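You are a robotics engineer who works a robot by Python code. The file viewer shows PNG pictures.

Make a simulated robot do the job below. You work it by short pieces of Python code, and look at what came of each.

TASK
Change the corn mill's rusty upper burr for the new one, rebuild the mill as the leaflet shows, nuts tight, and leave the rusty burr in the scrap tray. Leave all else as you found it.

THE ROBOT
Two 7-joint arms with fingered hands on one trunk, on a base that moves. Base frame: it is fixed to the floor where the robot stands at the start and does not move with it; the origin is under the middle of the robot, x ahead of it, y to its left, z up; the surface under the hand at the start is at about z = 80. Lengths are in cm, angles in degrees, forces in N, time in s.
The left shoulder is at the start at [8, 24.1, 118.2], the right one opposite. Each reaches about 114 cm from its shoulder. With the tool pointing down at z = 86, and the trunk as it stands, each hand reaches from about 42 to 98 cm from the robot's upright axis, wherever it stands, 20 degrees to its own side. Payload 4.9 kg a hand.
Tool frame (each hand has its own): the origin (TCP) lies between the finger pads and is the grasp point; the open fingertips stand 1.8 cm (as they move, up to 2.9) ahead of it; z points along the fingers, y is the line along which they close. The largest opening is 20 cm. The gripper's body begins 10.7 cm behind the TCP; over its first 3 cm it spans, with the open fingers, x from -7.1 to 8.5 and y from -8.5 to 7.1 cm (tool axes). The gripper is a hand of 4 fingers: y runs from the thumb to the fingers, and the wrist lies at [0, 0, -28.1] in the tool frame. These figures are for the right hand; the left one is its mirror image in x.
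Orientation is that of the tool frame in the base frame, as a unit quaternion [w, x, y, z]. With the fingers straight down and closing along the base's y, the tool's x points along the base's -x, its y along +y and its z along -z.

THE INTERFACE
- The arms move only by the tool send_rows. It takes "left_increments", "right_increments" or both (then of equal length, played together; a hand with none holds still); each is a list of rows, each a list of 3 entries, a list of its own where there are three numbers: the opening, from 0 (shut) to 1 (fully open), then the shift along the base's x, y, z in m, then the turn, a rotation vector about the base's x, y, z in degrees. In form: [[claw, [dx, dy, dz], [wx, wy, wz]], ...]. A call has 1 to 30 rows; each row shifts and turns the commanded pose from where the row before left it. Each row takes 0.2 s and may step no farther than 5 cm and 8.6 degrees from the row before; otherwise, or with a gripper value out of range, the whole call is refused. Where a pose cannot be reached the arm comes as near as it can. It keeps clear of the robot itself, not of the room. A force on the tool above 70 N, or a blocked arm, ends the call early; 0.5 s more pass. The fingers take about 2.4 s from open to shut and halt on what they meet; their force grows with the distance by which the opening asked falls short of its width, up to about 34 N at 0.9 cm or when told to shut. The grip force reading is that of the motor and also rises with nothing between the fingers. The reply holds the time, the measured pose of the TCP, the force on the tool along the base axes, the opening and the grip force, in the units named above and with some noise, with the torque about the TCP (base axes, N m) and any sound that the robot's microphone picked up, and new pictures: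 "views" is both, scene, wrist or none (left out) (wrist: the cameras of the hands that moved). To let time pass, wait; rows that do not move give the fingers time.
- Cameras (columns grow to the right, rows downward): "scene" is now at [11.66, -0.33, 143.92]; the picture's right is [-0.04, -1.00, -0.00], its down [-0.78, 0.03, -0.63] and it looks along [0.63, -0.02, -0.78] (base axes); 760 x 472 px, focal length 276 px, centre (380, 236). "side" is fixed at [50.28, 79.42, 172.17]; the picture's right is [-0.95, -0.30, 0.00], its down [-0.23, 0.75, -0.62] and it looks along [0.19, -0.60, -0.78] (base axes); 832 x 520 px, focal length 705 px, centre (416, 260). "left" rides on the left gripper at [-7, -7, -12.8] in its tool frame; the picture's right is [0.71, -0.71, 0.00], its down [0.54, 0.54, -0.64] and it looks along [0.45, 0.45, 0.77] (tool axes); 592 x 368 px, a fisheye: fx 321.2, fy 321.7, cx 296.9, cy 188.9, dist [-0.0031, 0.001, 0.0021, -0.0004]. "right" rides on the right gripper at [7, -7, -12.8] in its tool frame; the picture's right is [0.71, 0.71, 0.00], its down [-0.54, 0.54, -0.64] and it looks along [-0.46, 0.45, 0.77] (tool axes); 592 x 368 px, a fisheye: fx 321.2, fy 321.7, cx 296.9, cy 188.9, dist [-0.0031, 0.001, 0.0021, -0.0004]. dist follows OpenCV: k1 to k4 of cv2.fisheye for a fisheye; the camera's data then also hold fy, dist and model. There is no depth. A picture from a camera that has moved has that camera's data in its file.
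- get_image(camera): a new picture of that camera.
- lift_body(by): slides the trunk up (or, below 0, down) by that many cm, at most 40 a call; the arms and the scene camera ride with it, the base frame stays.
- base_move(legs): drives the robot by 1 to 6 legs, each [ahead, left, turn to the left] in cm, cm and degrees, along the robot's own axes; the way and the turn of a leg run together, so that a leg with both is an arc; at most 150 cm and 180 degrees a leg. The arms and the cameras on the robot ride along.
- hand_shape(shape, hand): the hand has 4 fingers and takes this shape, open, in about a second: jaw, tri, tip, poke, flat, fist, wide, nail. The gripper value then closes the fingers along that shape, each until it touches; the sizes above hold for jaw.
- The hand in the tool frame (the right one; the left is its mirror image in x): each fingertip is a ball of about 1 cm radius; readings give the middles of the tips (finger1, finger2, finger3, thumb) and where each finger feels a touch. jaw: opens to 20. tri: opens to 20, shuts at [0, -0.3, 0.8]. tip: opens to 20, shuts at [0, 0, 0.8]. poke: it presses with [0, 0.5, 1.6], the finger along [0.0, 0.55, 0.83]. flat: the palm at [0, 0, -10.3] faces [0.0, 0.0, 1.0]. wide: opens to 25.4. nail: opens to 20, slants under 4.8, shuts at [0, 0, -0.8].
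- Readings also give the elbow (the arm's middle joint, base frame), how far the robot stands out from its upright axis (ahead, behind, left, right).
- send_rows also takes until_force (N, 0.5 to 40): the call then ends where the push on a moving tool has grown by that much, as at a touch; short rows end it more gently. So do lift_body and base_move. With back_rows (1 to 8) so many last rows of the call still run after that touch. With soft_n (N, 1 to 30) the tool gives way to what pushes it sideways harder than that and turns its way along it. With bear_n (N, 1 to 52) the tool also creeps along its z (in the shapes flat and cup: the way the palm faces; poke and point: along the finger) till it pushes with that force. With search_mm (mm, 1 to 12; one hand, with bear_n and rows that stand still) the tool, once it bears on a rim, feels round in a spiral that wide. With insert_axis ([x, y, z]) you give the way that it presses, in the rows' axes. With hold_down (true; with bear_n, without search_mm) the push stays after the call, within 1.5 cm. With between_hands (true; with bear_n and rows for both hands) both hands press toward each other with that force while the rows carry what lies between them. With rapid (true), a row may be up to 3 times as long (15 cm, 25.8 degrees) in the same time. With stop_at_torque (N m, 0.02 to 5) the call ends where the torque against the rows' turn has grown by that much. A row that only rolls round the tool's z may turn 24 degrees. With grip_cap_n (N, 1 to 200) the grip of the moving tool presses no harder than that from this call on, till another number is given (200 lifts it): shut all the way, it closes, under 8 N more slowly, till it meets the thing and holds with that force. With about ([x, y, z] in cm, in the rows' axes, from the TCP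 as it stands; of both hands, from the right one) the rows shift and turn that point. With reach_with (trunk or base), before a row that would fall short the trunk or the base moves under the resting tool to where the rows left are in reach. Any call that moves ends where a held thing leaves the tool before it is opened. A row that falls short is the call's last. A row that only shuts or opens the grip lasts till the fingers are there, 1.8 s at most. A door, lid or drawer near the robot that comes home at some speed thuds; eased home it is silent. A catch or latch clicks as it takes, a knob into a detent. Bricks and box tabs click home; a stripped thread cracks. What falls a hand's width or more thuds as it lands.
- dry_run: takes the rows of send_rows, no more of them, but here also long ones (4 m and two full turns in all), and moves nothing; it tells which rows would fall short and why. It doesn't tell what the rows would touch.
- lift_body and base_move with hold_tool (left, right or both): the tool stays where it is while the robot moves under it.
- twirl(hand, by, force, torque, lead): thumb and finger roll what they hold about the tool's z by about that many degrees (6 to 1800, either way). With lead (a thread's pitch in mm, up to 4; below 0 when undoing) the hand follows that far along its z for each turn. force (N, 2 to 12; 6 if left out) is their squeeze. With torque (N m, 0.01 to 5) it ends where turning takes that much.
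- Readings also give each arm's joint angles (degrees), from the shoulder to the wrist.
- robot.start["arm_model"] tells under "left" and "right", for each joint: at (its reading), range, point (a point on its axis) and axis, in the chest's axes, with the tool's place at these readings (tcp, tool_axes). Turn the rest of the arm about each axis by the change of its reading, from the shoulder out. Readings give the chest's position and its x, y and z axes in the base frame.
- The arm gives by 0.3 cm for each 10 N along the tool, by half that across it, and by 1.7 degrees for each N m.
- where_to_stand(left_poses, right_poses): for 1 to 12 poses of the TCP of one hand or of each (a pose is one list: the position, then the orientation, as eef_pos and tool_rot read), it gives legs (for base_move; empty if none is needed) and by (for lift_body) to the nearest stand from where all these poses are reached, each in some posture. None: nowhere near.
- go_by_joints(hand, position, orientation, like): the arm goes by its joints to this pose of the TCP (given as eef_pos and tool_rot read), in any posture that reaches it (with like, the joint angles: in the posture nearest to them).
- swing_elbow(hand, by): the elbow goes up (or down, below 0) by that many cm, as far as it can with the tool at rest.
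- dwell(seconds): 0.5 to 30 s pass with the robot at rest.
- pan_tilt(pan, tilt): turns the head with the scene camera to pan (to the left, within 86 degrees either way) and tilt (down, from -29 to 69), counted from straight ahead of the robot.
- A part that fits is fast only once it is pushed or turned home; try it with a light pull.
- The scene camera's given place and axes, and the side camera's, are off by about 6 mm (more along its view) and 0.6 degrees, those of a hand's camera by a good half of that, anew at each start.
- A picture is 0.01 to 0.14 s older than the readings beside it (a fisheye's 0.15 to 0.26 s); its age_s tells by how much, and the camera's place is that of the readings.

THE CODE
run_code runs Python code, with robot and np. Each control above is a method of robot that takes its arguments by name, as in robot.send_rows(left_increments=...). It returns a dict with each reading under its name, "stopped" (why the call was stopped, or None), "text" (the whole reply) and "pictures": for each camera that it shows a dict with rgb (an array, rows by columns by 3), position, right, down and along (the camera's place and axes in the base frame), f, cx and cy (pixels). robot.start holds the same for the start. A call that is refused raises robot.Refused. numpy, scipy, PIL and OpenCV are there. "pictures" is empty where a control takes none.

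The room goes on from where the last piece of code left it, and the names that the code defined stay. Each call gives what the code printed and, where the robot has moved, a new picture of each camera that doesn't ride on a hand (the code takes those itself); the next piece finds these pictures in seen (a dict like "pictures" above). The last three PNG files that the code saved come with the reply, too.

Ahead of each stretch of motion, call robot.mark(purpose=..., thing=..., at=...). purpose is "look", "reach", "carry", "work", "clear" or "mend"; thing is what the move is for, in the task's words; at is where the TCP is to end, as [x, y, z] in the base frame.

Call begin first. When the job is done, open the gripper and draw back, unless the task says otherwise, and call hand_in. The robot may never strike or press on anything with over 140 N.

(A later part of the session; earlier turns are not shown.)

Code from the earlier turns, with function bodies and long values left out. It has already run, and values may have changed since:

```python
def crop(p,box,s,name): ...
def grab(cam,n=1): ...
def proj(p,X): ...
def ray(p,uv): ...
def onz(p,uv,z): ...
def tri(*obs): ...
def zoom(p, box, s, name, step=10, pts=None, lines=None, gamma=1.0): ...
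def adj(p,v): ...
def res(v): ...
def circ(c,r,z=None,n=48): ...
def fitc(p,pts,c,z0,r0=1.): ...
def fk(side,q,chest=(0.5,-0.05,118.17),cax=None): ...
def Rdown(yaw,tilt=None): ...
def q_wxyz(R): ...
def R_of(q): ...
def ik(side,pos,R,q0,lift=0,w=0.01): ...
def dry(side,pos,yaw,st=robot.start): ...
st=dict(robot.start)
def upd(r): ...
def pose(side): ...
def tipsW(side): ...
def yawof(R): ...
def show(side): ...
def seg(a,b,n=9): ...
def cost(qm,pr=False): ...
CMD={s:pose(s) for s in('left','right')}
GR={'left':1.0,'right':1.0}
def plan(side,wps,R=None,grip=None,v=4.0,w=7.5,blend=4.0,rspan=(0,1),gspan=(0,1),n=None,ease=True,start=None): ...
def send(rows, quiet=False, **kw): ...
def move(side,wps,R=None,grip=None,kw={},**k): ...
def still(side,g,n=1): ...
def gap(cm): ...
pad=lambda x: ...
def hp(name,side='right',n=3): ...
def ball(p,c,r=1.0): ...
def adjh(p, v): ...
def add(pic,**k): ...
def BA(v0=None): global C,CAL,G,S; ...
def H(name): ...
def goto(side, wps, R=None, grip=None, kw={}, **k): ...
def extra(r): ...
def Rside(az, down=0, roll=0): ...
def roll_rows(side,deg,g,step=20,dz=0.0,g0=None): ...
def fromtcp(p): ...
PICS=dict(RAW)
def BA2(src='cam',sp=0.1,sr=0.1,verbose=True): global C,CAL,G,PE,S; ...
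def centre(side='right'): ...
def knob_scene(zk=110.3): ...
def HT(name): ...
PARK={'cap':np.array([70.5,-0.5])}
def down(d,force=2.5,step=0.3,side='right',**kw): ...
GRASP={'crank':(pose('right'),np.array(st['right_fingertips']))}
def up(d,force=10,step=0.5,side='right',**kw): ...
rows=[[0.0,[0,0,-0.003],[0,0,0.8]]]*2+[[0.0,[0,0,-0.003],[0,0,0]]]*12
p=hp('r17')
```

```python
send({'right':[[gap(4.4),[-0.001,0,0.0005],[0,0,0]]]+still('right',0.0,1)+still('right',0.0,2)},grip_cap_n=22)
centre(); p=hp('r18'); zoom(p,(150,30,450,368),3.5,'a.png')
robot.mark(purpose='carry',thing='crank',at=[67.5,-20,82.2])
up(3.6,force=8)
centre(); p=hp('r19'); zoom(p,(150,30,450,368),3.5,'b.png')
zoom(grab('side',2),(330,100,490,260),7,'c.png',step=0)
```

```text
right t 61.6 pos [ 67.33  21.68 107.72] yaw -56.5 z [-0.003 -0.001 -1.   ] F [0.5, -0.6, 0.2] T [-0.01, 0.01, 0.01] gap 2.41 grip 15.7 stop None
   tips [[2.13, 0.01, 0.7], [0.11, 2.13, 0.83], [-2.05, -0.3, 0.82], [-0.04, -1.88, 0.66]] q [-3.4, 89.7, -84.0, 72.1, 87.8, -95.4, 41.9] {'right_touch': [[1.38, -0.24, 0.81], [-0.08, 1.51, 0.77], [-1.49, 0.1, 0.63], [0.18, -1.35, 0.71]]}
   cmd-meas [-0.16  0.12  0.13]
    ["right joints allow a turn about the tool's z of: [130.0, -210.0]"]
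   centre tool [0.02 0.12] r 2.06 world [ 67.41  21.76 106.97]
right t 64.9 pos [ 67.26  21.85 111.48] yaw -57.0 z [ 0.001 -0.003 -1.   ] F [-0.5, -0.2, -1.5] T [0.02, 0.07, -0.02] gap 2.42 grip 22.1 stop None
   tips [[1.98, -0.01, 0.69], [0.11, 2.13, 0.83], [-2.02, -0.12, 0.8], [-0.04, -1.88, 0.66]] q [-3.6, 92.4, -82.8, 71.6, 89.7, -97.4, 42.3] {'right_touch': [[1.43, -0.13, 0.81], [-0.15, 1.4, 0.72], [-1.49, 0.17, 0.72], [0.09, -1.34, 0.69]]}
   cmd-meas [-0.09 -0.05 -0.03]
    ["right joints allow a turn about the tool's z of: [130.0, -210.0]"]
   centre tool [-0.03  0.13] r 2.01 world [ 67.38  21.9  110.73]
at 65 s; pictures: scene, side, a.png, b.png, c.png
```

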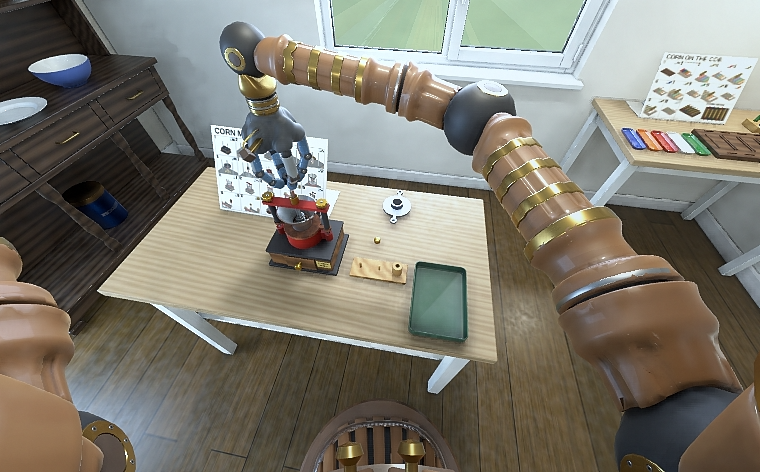

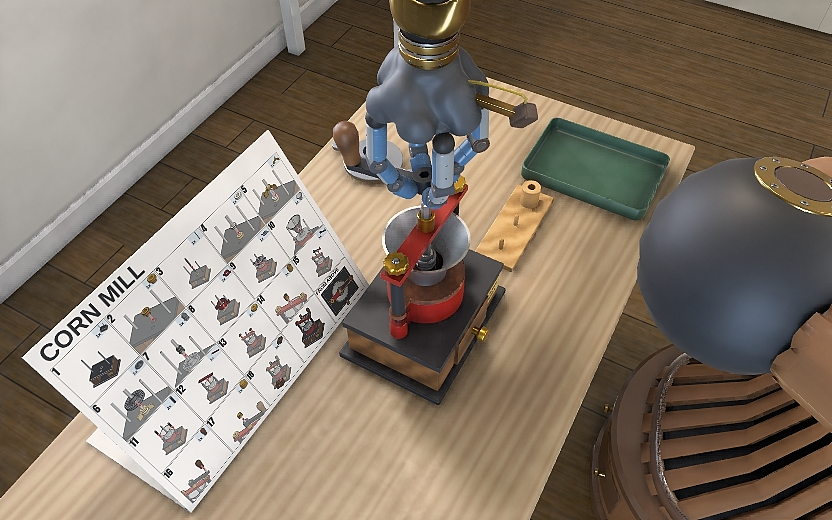

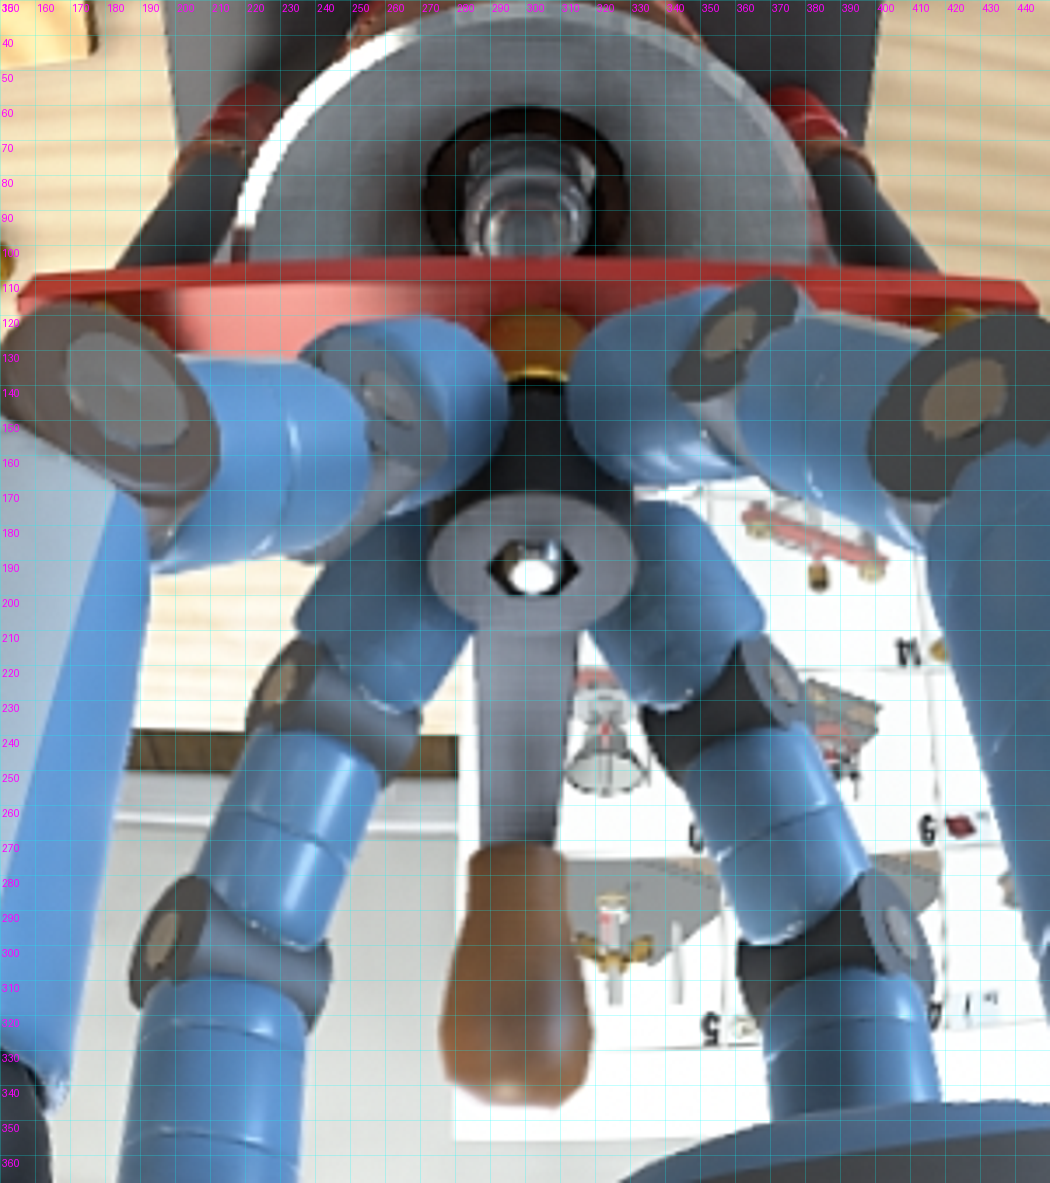

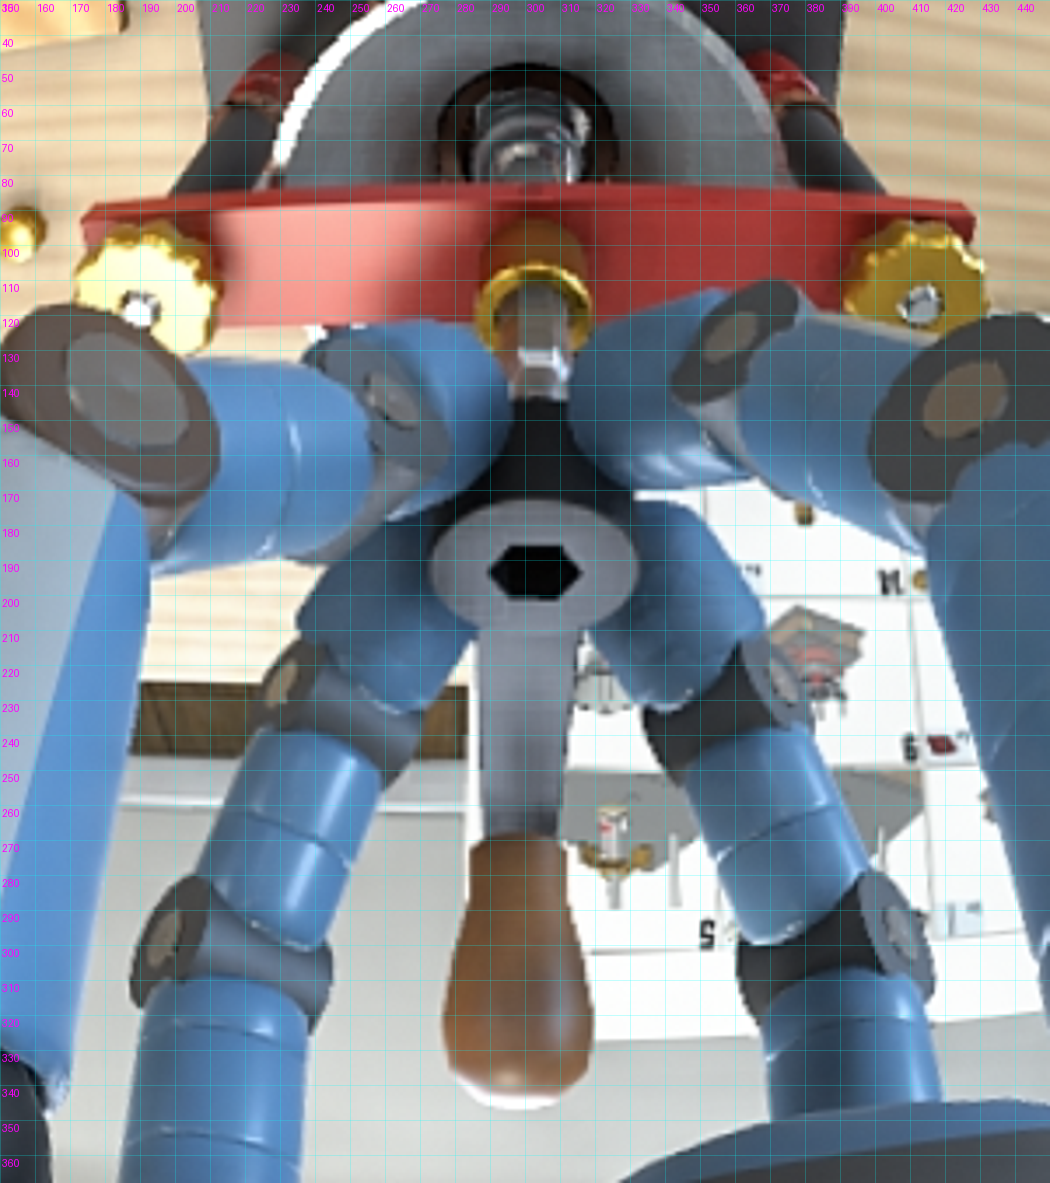

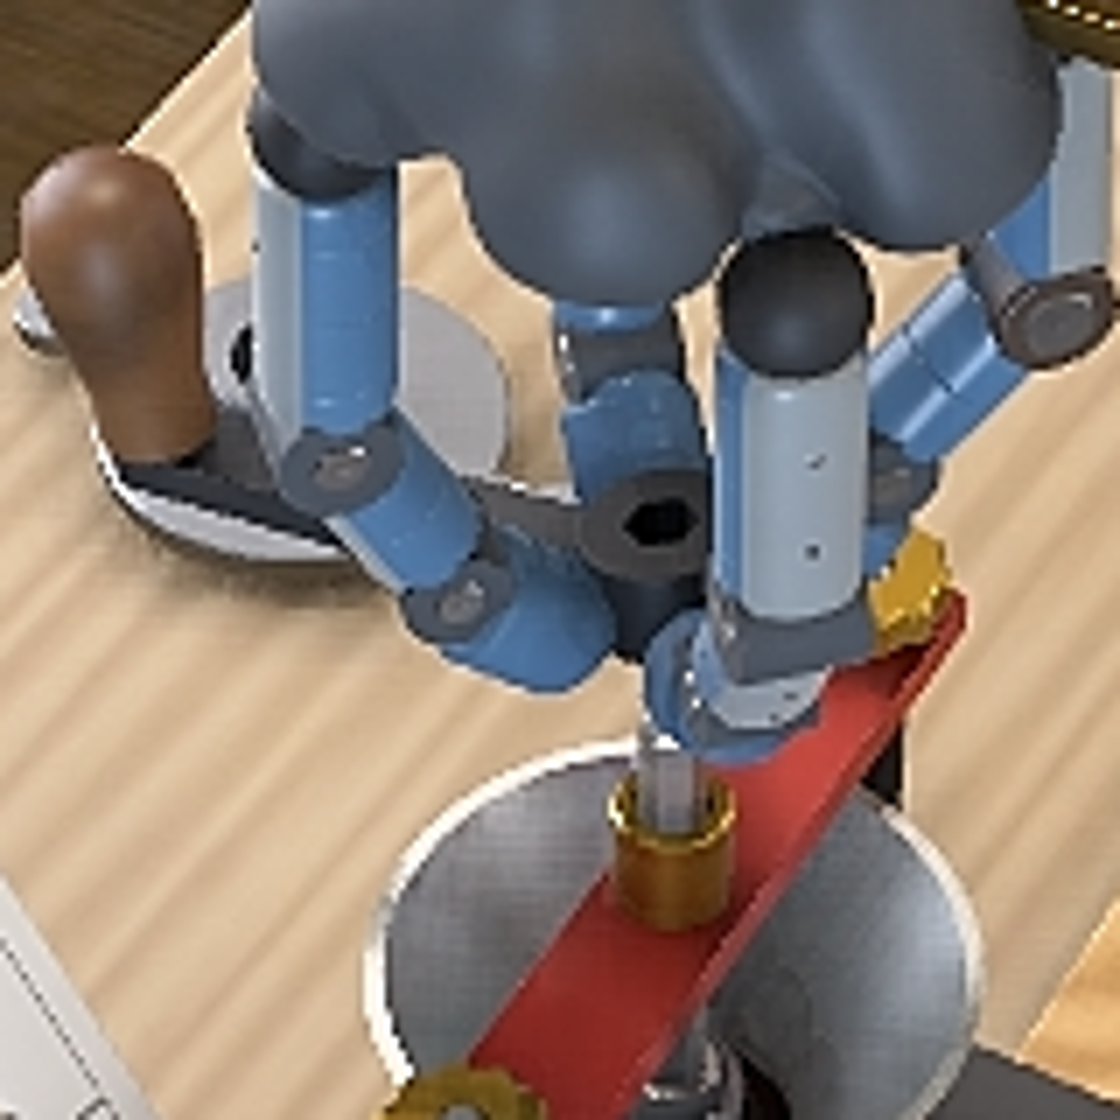

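```python
move('right',[(67.3,21.8,114.5),(67.5,-20,108),(67.5,-20,85)],blend=[2,10],v=3.5)
p=hp('r20'); zoom(p,(150,30,450,368),3.5,'a.png')
down(3.6,force=5)
p=hp('r21'); zoom(p,(150,30,450,368),3.5,'b.png')
```

```text
right t 69.7 pos [ 67.64 -20.06  85.1 ] yaw -57.0 z [-0.001 -0.002 -1.   ] F [0.2, 0.1, -2.2] T [0.06, 0.06, 0.01] gap 2.42 grip 22.0 stop None
   tips [[1.98, -0.01, 0.69], [0.11, 2.13, 0.83], [-2.1, -0.16, 0.86], [0.08, -1.88, 0.64]] q [45.7, 72.4, -98.8, 98.5, 71.0, -84.2, 22.1] {'right_touch': [[1.44, -0.05, 0.83], [-0.07, 1.54, 0.79], [-1.42, 0.18, 0.74], [0.15, -1.34, 0.64]]}
   cmd-meas [-0.14  0.06 -0.1 ]
    ["right joints allow a turn about the tool's z of: [170.0, -190.0]"]
right t 72.8 pos [ 67.71 -19.99  82.02] yaw -57.1 z [ 0.019 -0.008 -1.   ] F [-0.9, -0.5, 0.7] T [-0.05, -0.23, -0.06] gap 2.37 grip 22.0 stop stopped in row 12 (right hand): the force on the tool changed by as much as was asked; the commanded pose now lies on the row's line, as far along as the tool got
   tips [[1.92, -0.18, 0.68], [0.14, 1.97, 0.74], [-1.96, -0.14, 0.7], [0.06, -2.03, 0.77]] q [45.5, 70.7, -101.0, 97.3, 68.0, -81.7, 22.4] {'right_touch': [[1.39, -0.19, 0.78], [-0.05, 1.4, 0.63], [-1.49, 0.11, 0.71], [0.06, -1.42, 0.68]]}
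   cmd-meas [0. 0. 0.]
    ["right joints allow a turn about the tool's z of: [180.0, -190.0]", "stopped in row 12 (right hand): the force on the tool changed by as much as was asked; the commanded pose now lies on the row's line, as far along as the tool got"]
at 73 s; pictures: scene, side, a.png, b.png
```

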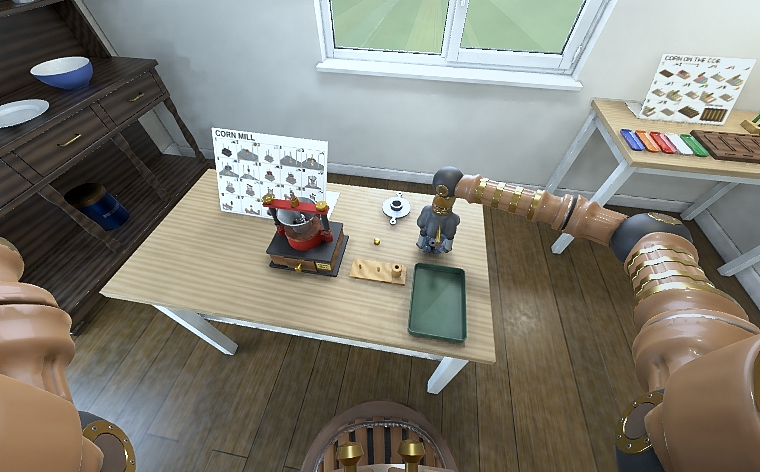

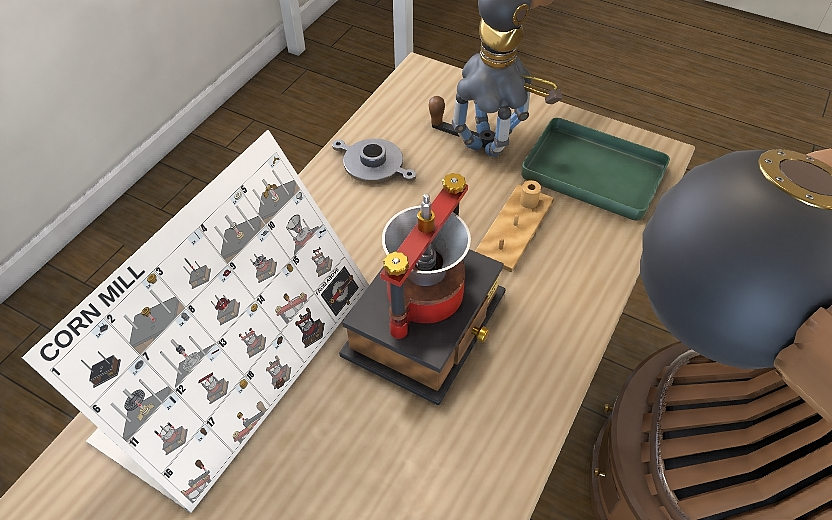

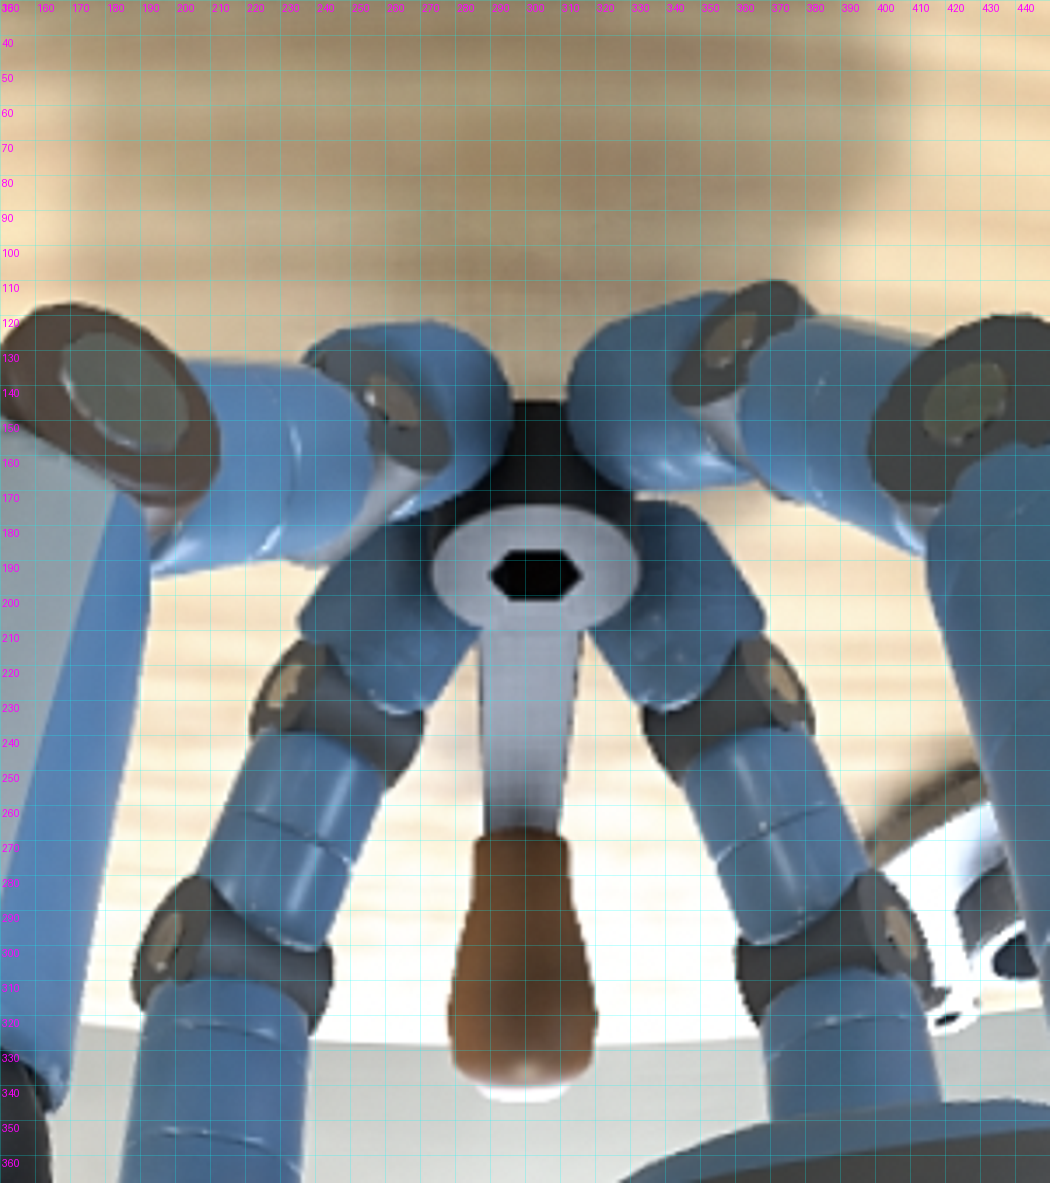

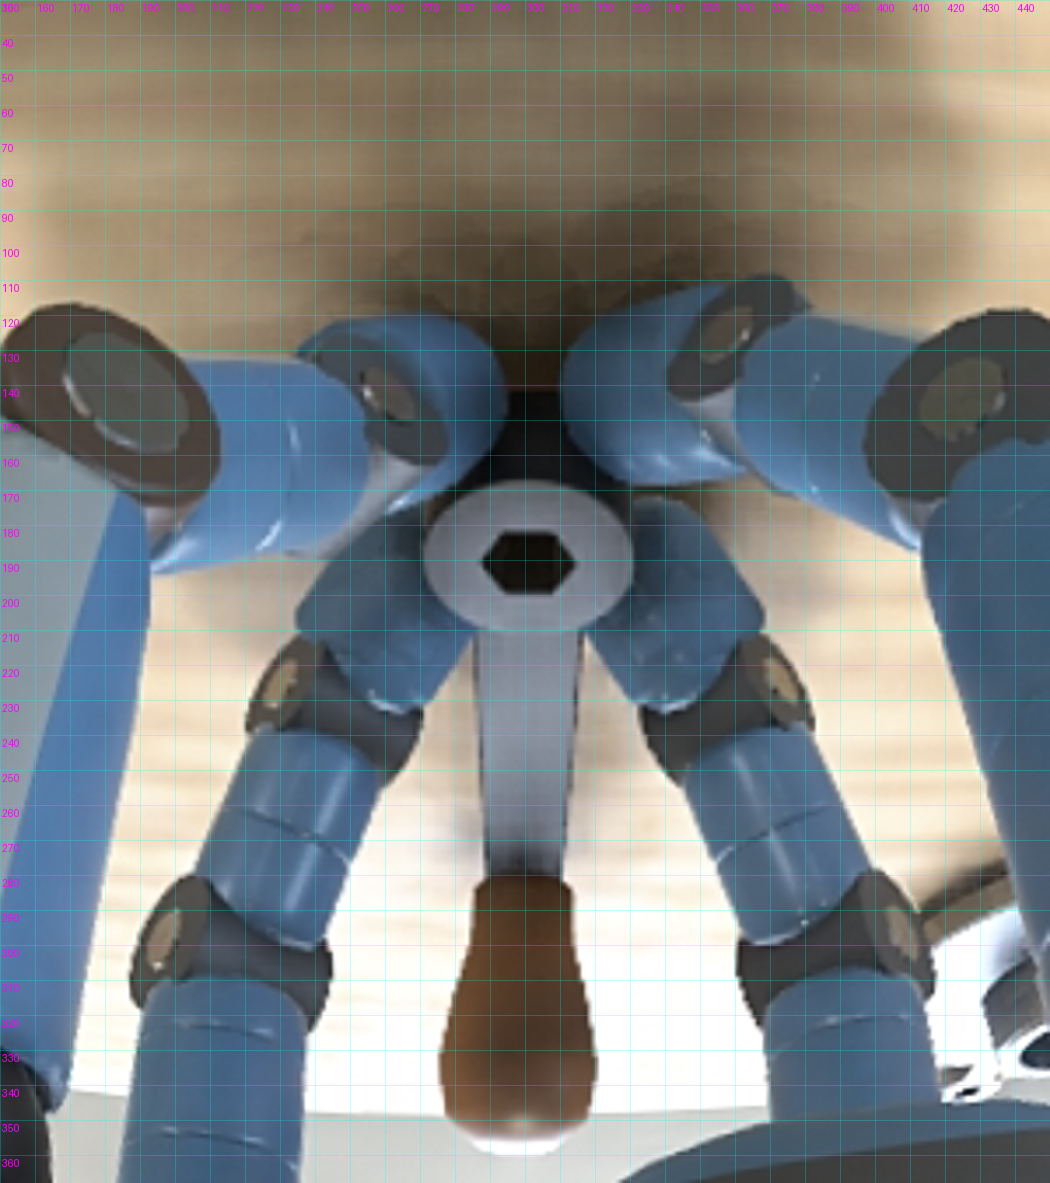

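```python
PARK['crank']=pose('right')
robot.mark(purpose='clear',thing='crank',at=[67.7,-20,86])
send({'right':still('right',gap(4.6),1)},quiet=True)
move('right',[(67.7,-20,86)],v=2.5,kw=dict(quiet=True))
p=hp('crank_parked'); zoom(p,(150,30,450,368),3,'a.png')
robot.mark(purpose='reach',thing='brass bush',at=[67.32,21.83,105.1])
move('right',[(67.5,-17,113),(67.32,21.83,115),(67.32,21.83,110.5)],Rdown(-57),gap(4.2),blend=[12,3.5])
p=hp('r22'); zoom(p,(150,30,450,250),4,'b.png')
```

```text
right t 79.6 pos [ 67.18  21.87 110.22] yaw -56.9 z [-0.015  0.006 -1.   ] F [0.3, -0.8, 0.1] T [-0.02, 0.02, 0.0] gap 4.27 grip 0.2 stop None
   tips [[3.11, -0.04, 0.77], [0.0, 3.09, 0.92], [-3.11, 0.01, 0.78], [-0.08, -3.05, 0.8]] q [-3.5, 91.1, -83.4, 71.3, 89.7, -96.3, 41.8] {}
   cmd-meas [ 0.14 -0.04  0.28]
    ["right joints allow a turn about the tool's z of: [130.0, -210.0]"]
at 80 s; pictures: scene, side, a.png, b.png
```

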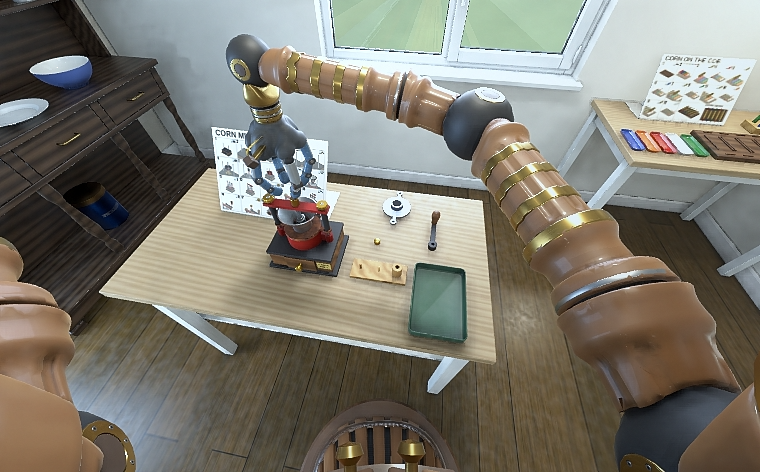

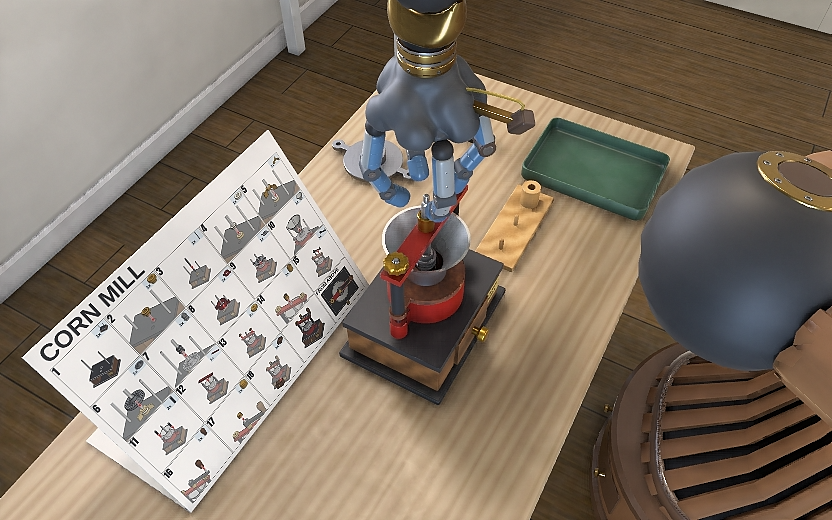

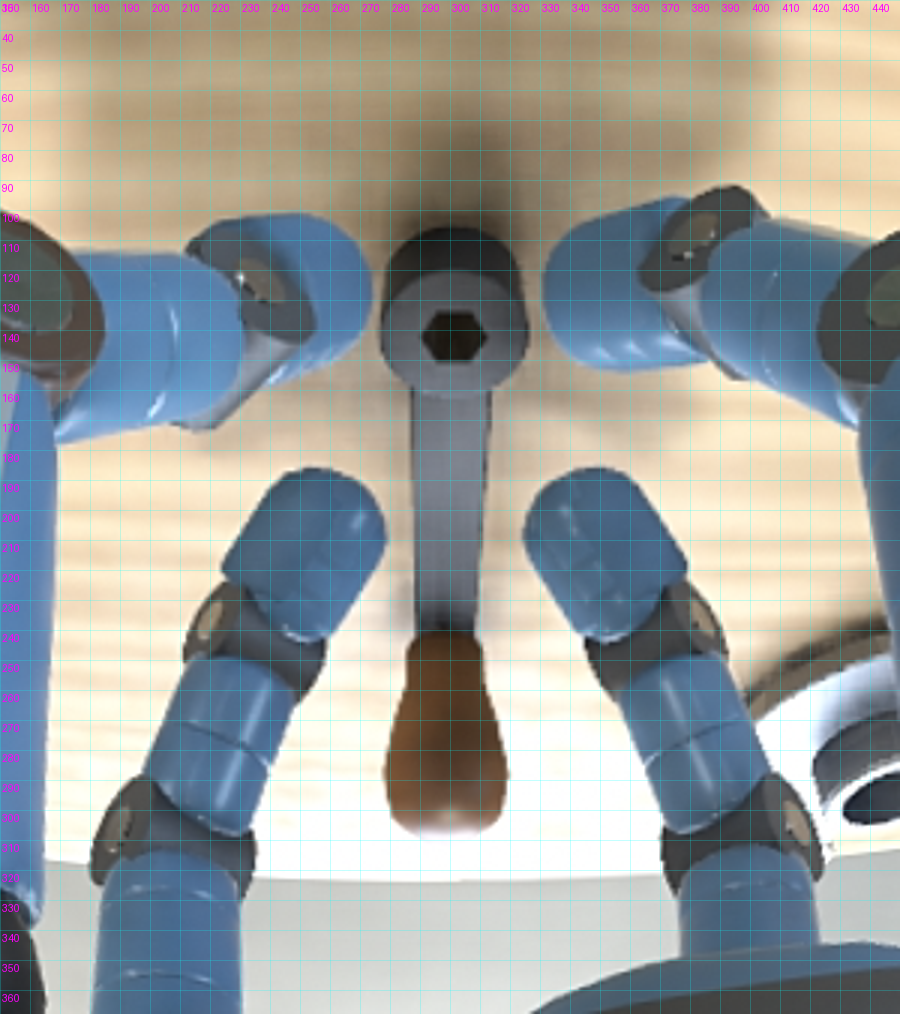

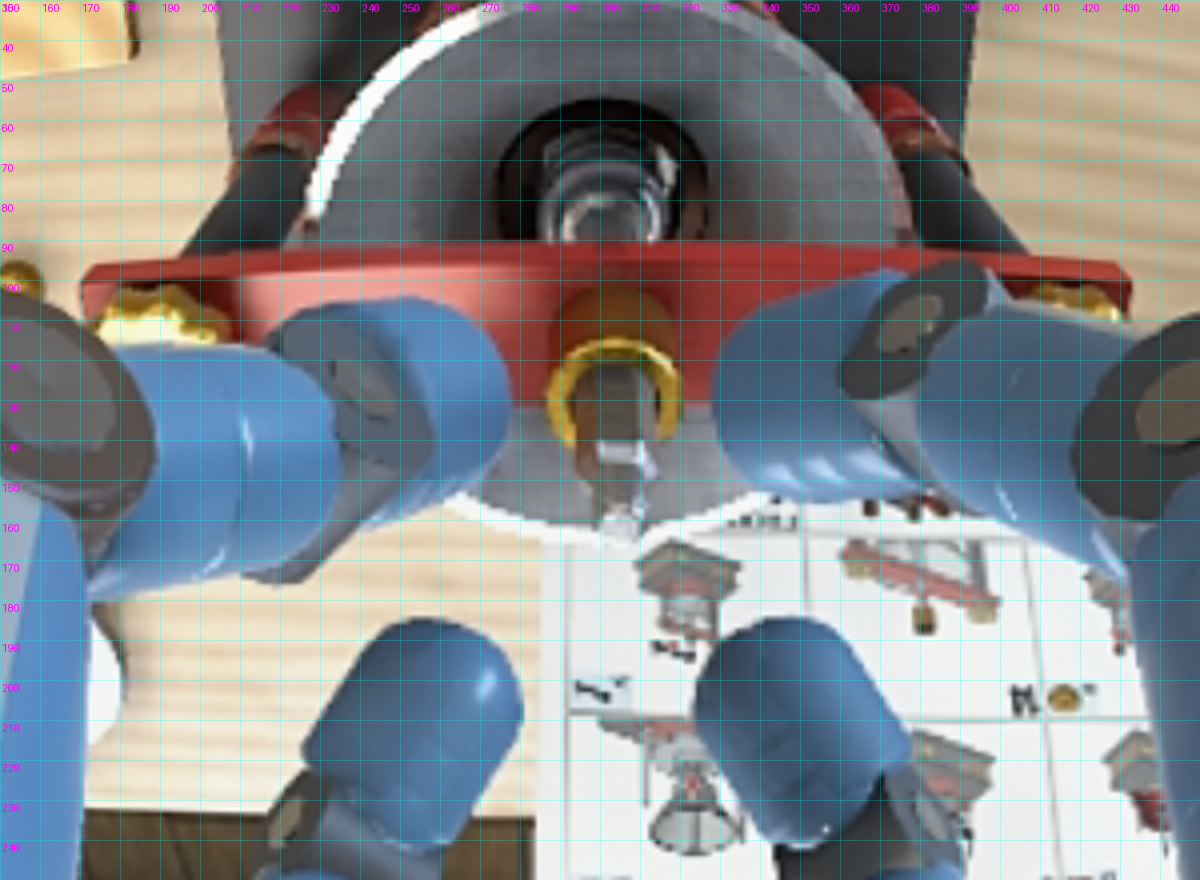

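```python
def goto(side,wps,R=None,grip=None,kw={},**k):
    P,Rm=pose(side); Rc=CMD[side][1]
    R=Rc if R is None else R
    CMD[side]=(P,Rm if np.degrees((Rm*Rc.inv()).magnitude())>0.45 else Rc)
    return move(side,wps,R,grip,kw=kw,**k)
def close(cap,side='right',n=1):
    return send({side:still(side,0.0,1)+still(side,0.0,n)},grip_cap_n=cap)
goto('right',[(67.35,21.87,105.05)],Rdown(-57),gap(3.8),v=2,kw=dict(quiet=True))
close(10); centre(); GRASP['bush']=(pose('right'),np.array(st['right_fingertips']))
p=hp('r23'); zoom(p,(200,60,420,260),4,'a.png')
robot.mark(purpose='carry',thing='brass bush',at=[69.3,-7.5,82.7])
up(2.0,force=8); centre()
p=hp('r24'); zoom(p,(200,60,420,260),4,'b.png')
zoom(grab('side',2),(350,140,490,280),7,'c.png',step=0)
```

```text
right t 82.4 pos [ 67.38  21.68 105.37] yaw -56.9 z [-0.004  0.002 -1.   ] F [-0.8, 0.1, -0.1] T [-0.03, -0.04, 0.01] gap 1.56 grip 6.9 stop None
   tips [[2.06, 0.02, 0.79], [0.0, 1.69, 0.76], [-1.59, 0.02, 0.69], [-0.05, -1.56, 0.78]] q [-3.2, 87.0, -85.4, 72.1, 85.8, -93.1, 42.0] {'right_touch': [[1.36, -0.09, 0.79], [0.22, 1.15, 0.79], [-0.86, 0.21, 0.81], [0.08, -1.0, 0.73]]}
   cmd-meas [-0.03  0.19 -0.32]
    ["right joints allow a turn about the tool's z of: [130.0, -210.0]"]
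   centre tool [0.25 0.06] r 1.74 world [ 67.29  21.92 104.62]
right t 83.7 pos [ 67.43  21.82 107.29] yaw -56.9 z [-0.004  0.002 -1.   ] F [-0.1, -0.6, -0.9] T [0.02, 0.03, 0.02] gap 1.39 grip 9.6 stop None
   tips [[1.86, -0.01, 0.78], [0.0, 1.69, 0.76], [-1.66, 0.0, 0.82], [-0.05, -1.56, 0.78]] q [-3.3, 88.0, -84.2, 72.0, 86.4, -94.6, 41.9] {'right_touch': [[1.29, -0.08, 0.84], [0.21, 1.12, 0.85], [-0.91, 0.27, 0.76], [0.09, -0.98, 0.73]]}
   cmd-meas [-0.08  0.05 -0.24]
    ["right joints allow a turn about the tool's z of: [130.0, -210.0]"]
   centre tool [0.1  0.06] r 1.7 world [ 67.42  21.94 106.51]
at 84 s; pictures: scene, side, a.png, b.png, c.png
```

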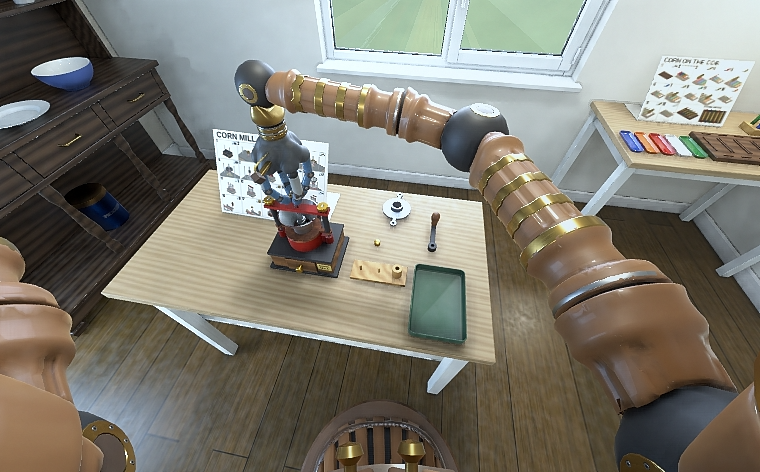

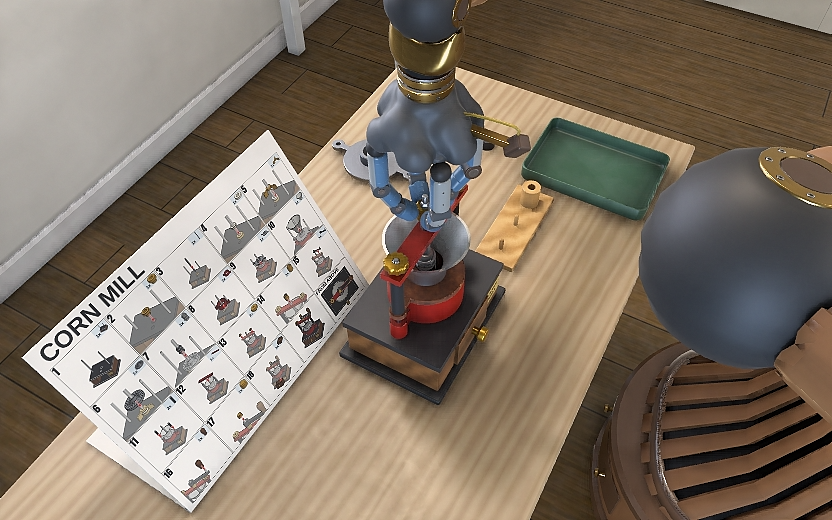

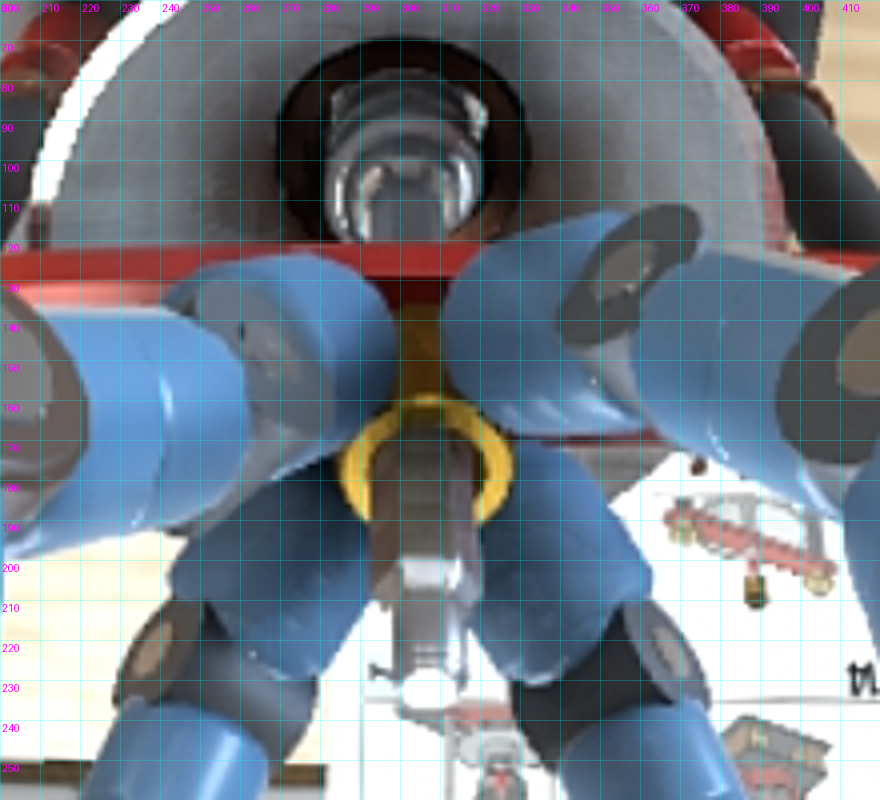

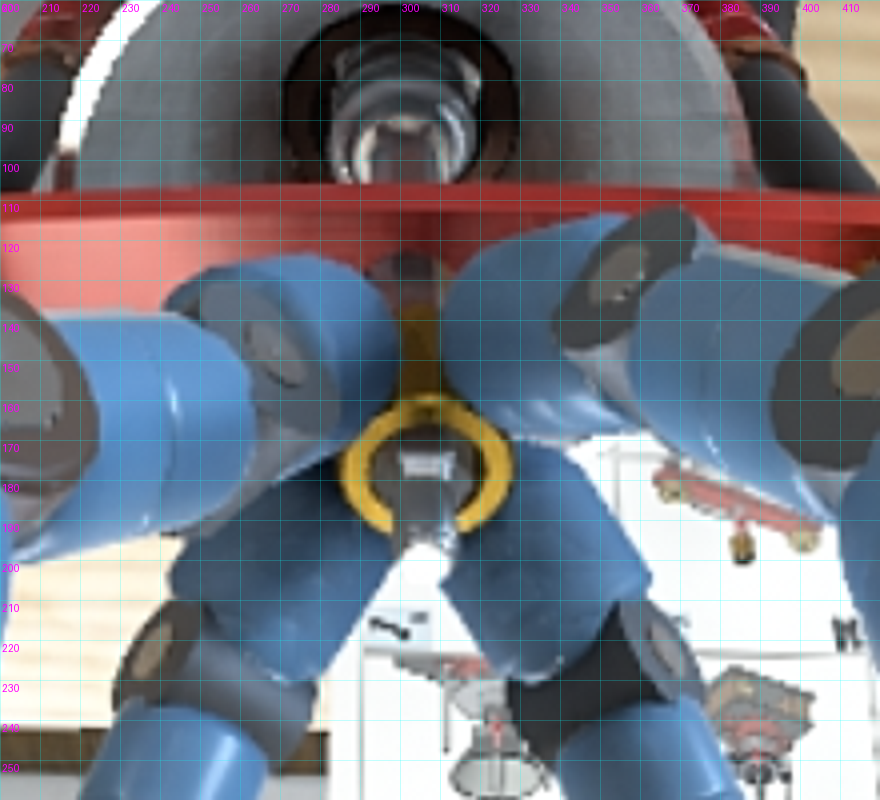

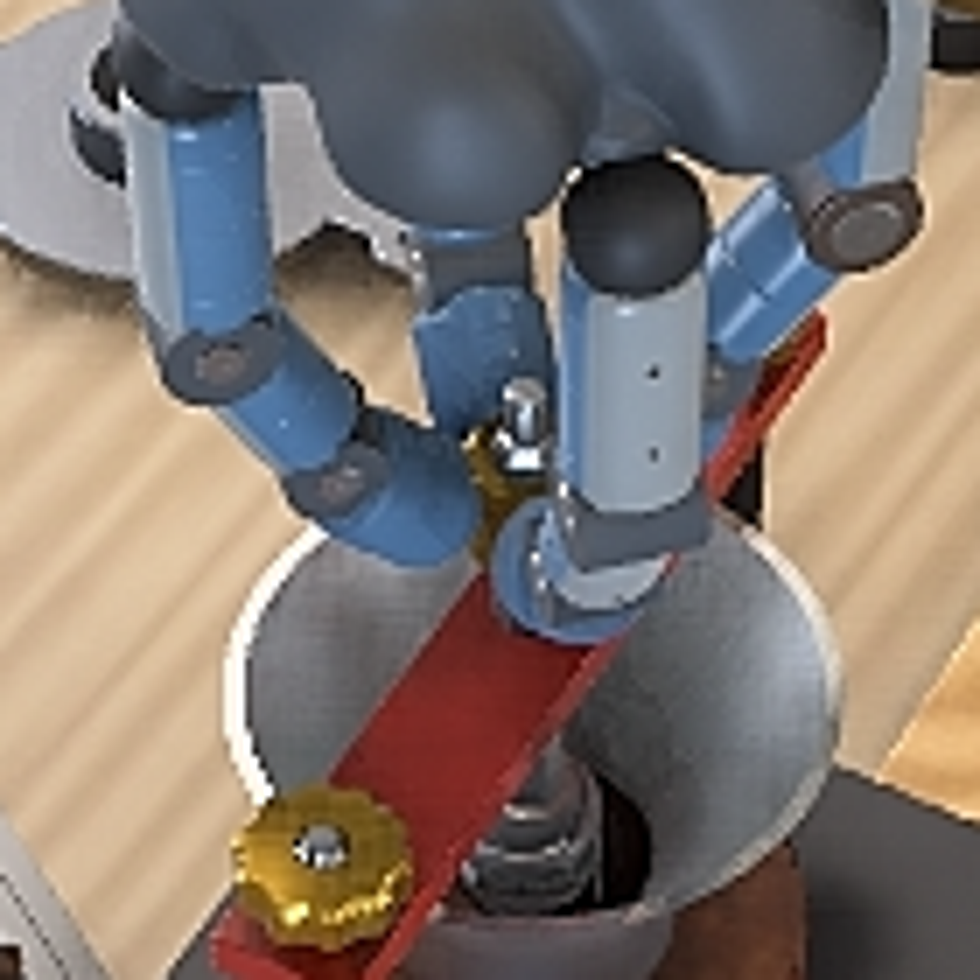

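```python
move('right',[(67.35,21.87,116),(69.3,-7.5,110),(69.3,-7.5,84.3)],blend=[2.5,10],kw=dict(quiet=True))
down(2.4,force=2.5)
p=hp('r25'); zoom(p,(200,60,420,260),4,'a.png')
s=grab('side',3); PICS['s4']=s; zoom(s,(370,160,490,290),8,'b.png')
```

```text
right t 90.0 pos [69.39 -7.62 82.41] yaw -56.9 z [-0.004  0.002 -1.   ] F [-0.3, -0.2, 0.3] T [0.0, 0.01, 0.02] gap 1.36 grip 10.1 stop stopped in row 8 (right hand): the force on the tool changed by as much as was asked; the commanded pose now lies on the row's line, as far along as the tool got
   tips [[1.87, 0.06, 0.81], [0.0, 1.69, 0.76], [-1.61, 0.04, 0.79], [-0.05, -1.5, 0.72]] q [30.5, 70.2, -98.1, 89.1, 70.2, -81.8, 28.3] {'right_touch': [[1.32, -0.01, 0.78], [0.14, 1.18, 0.87], [-0.83, 0.29, 0.72], [0.0, -0.86, 0.81]]}
   cmd-meas [0. 0. 0.]
    ["right joints allow a turn about the tool's z of: [180.0, -200.0]", "stopped in row 8 (right hand): the force on the tool changed by as much as was asked; the commanded pose now lies on the row's line, as far along as the tool got"]
at 90 s; pictures: scene, side, a.png, b.png
```

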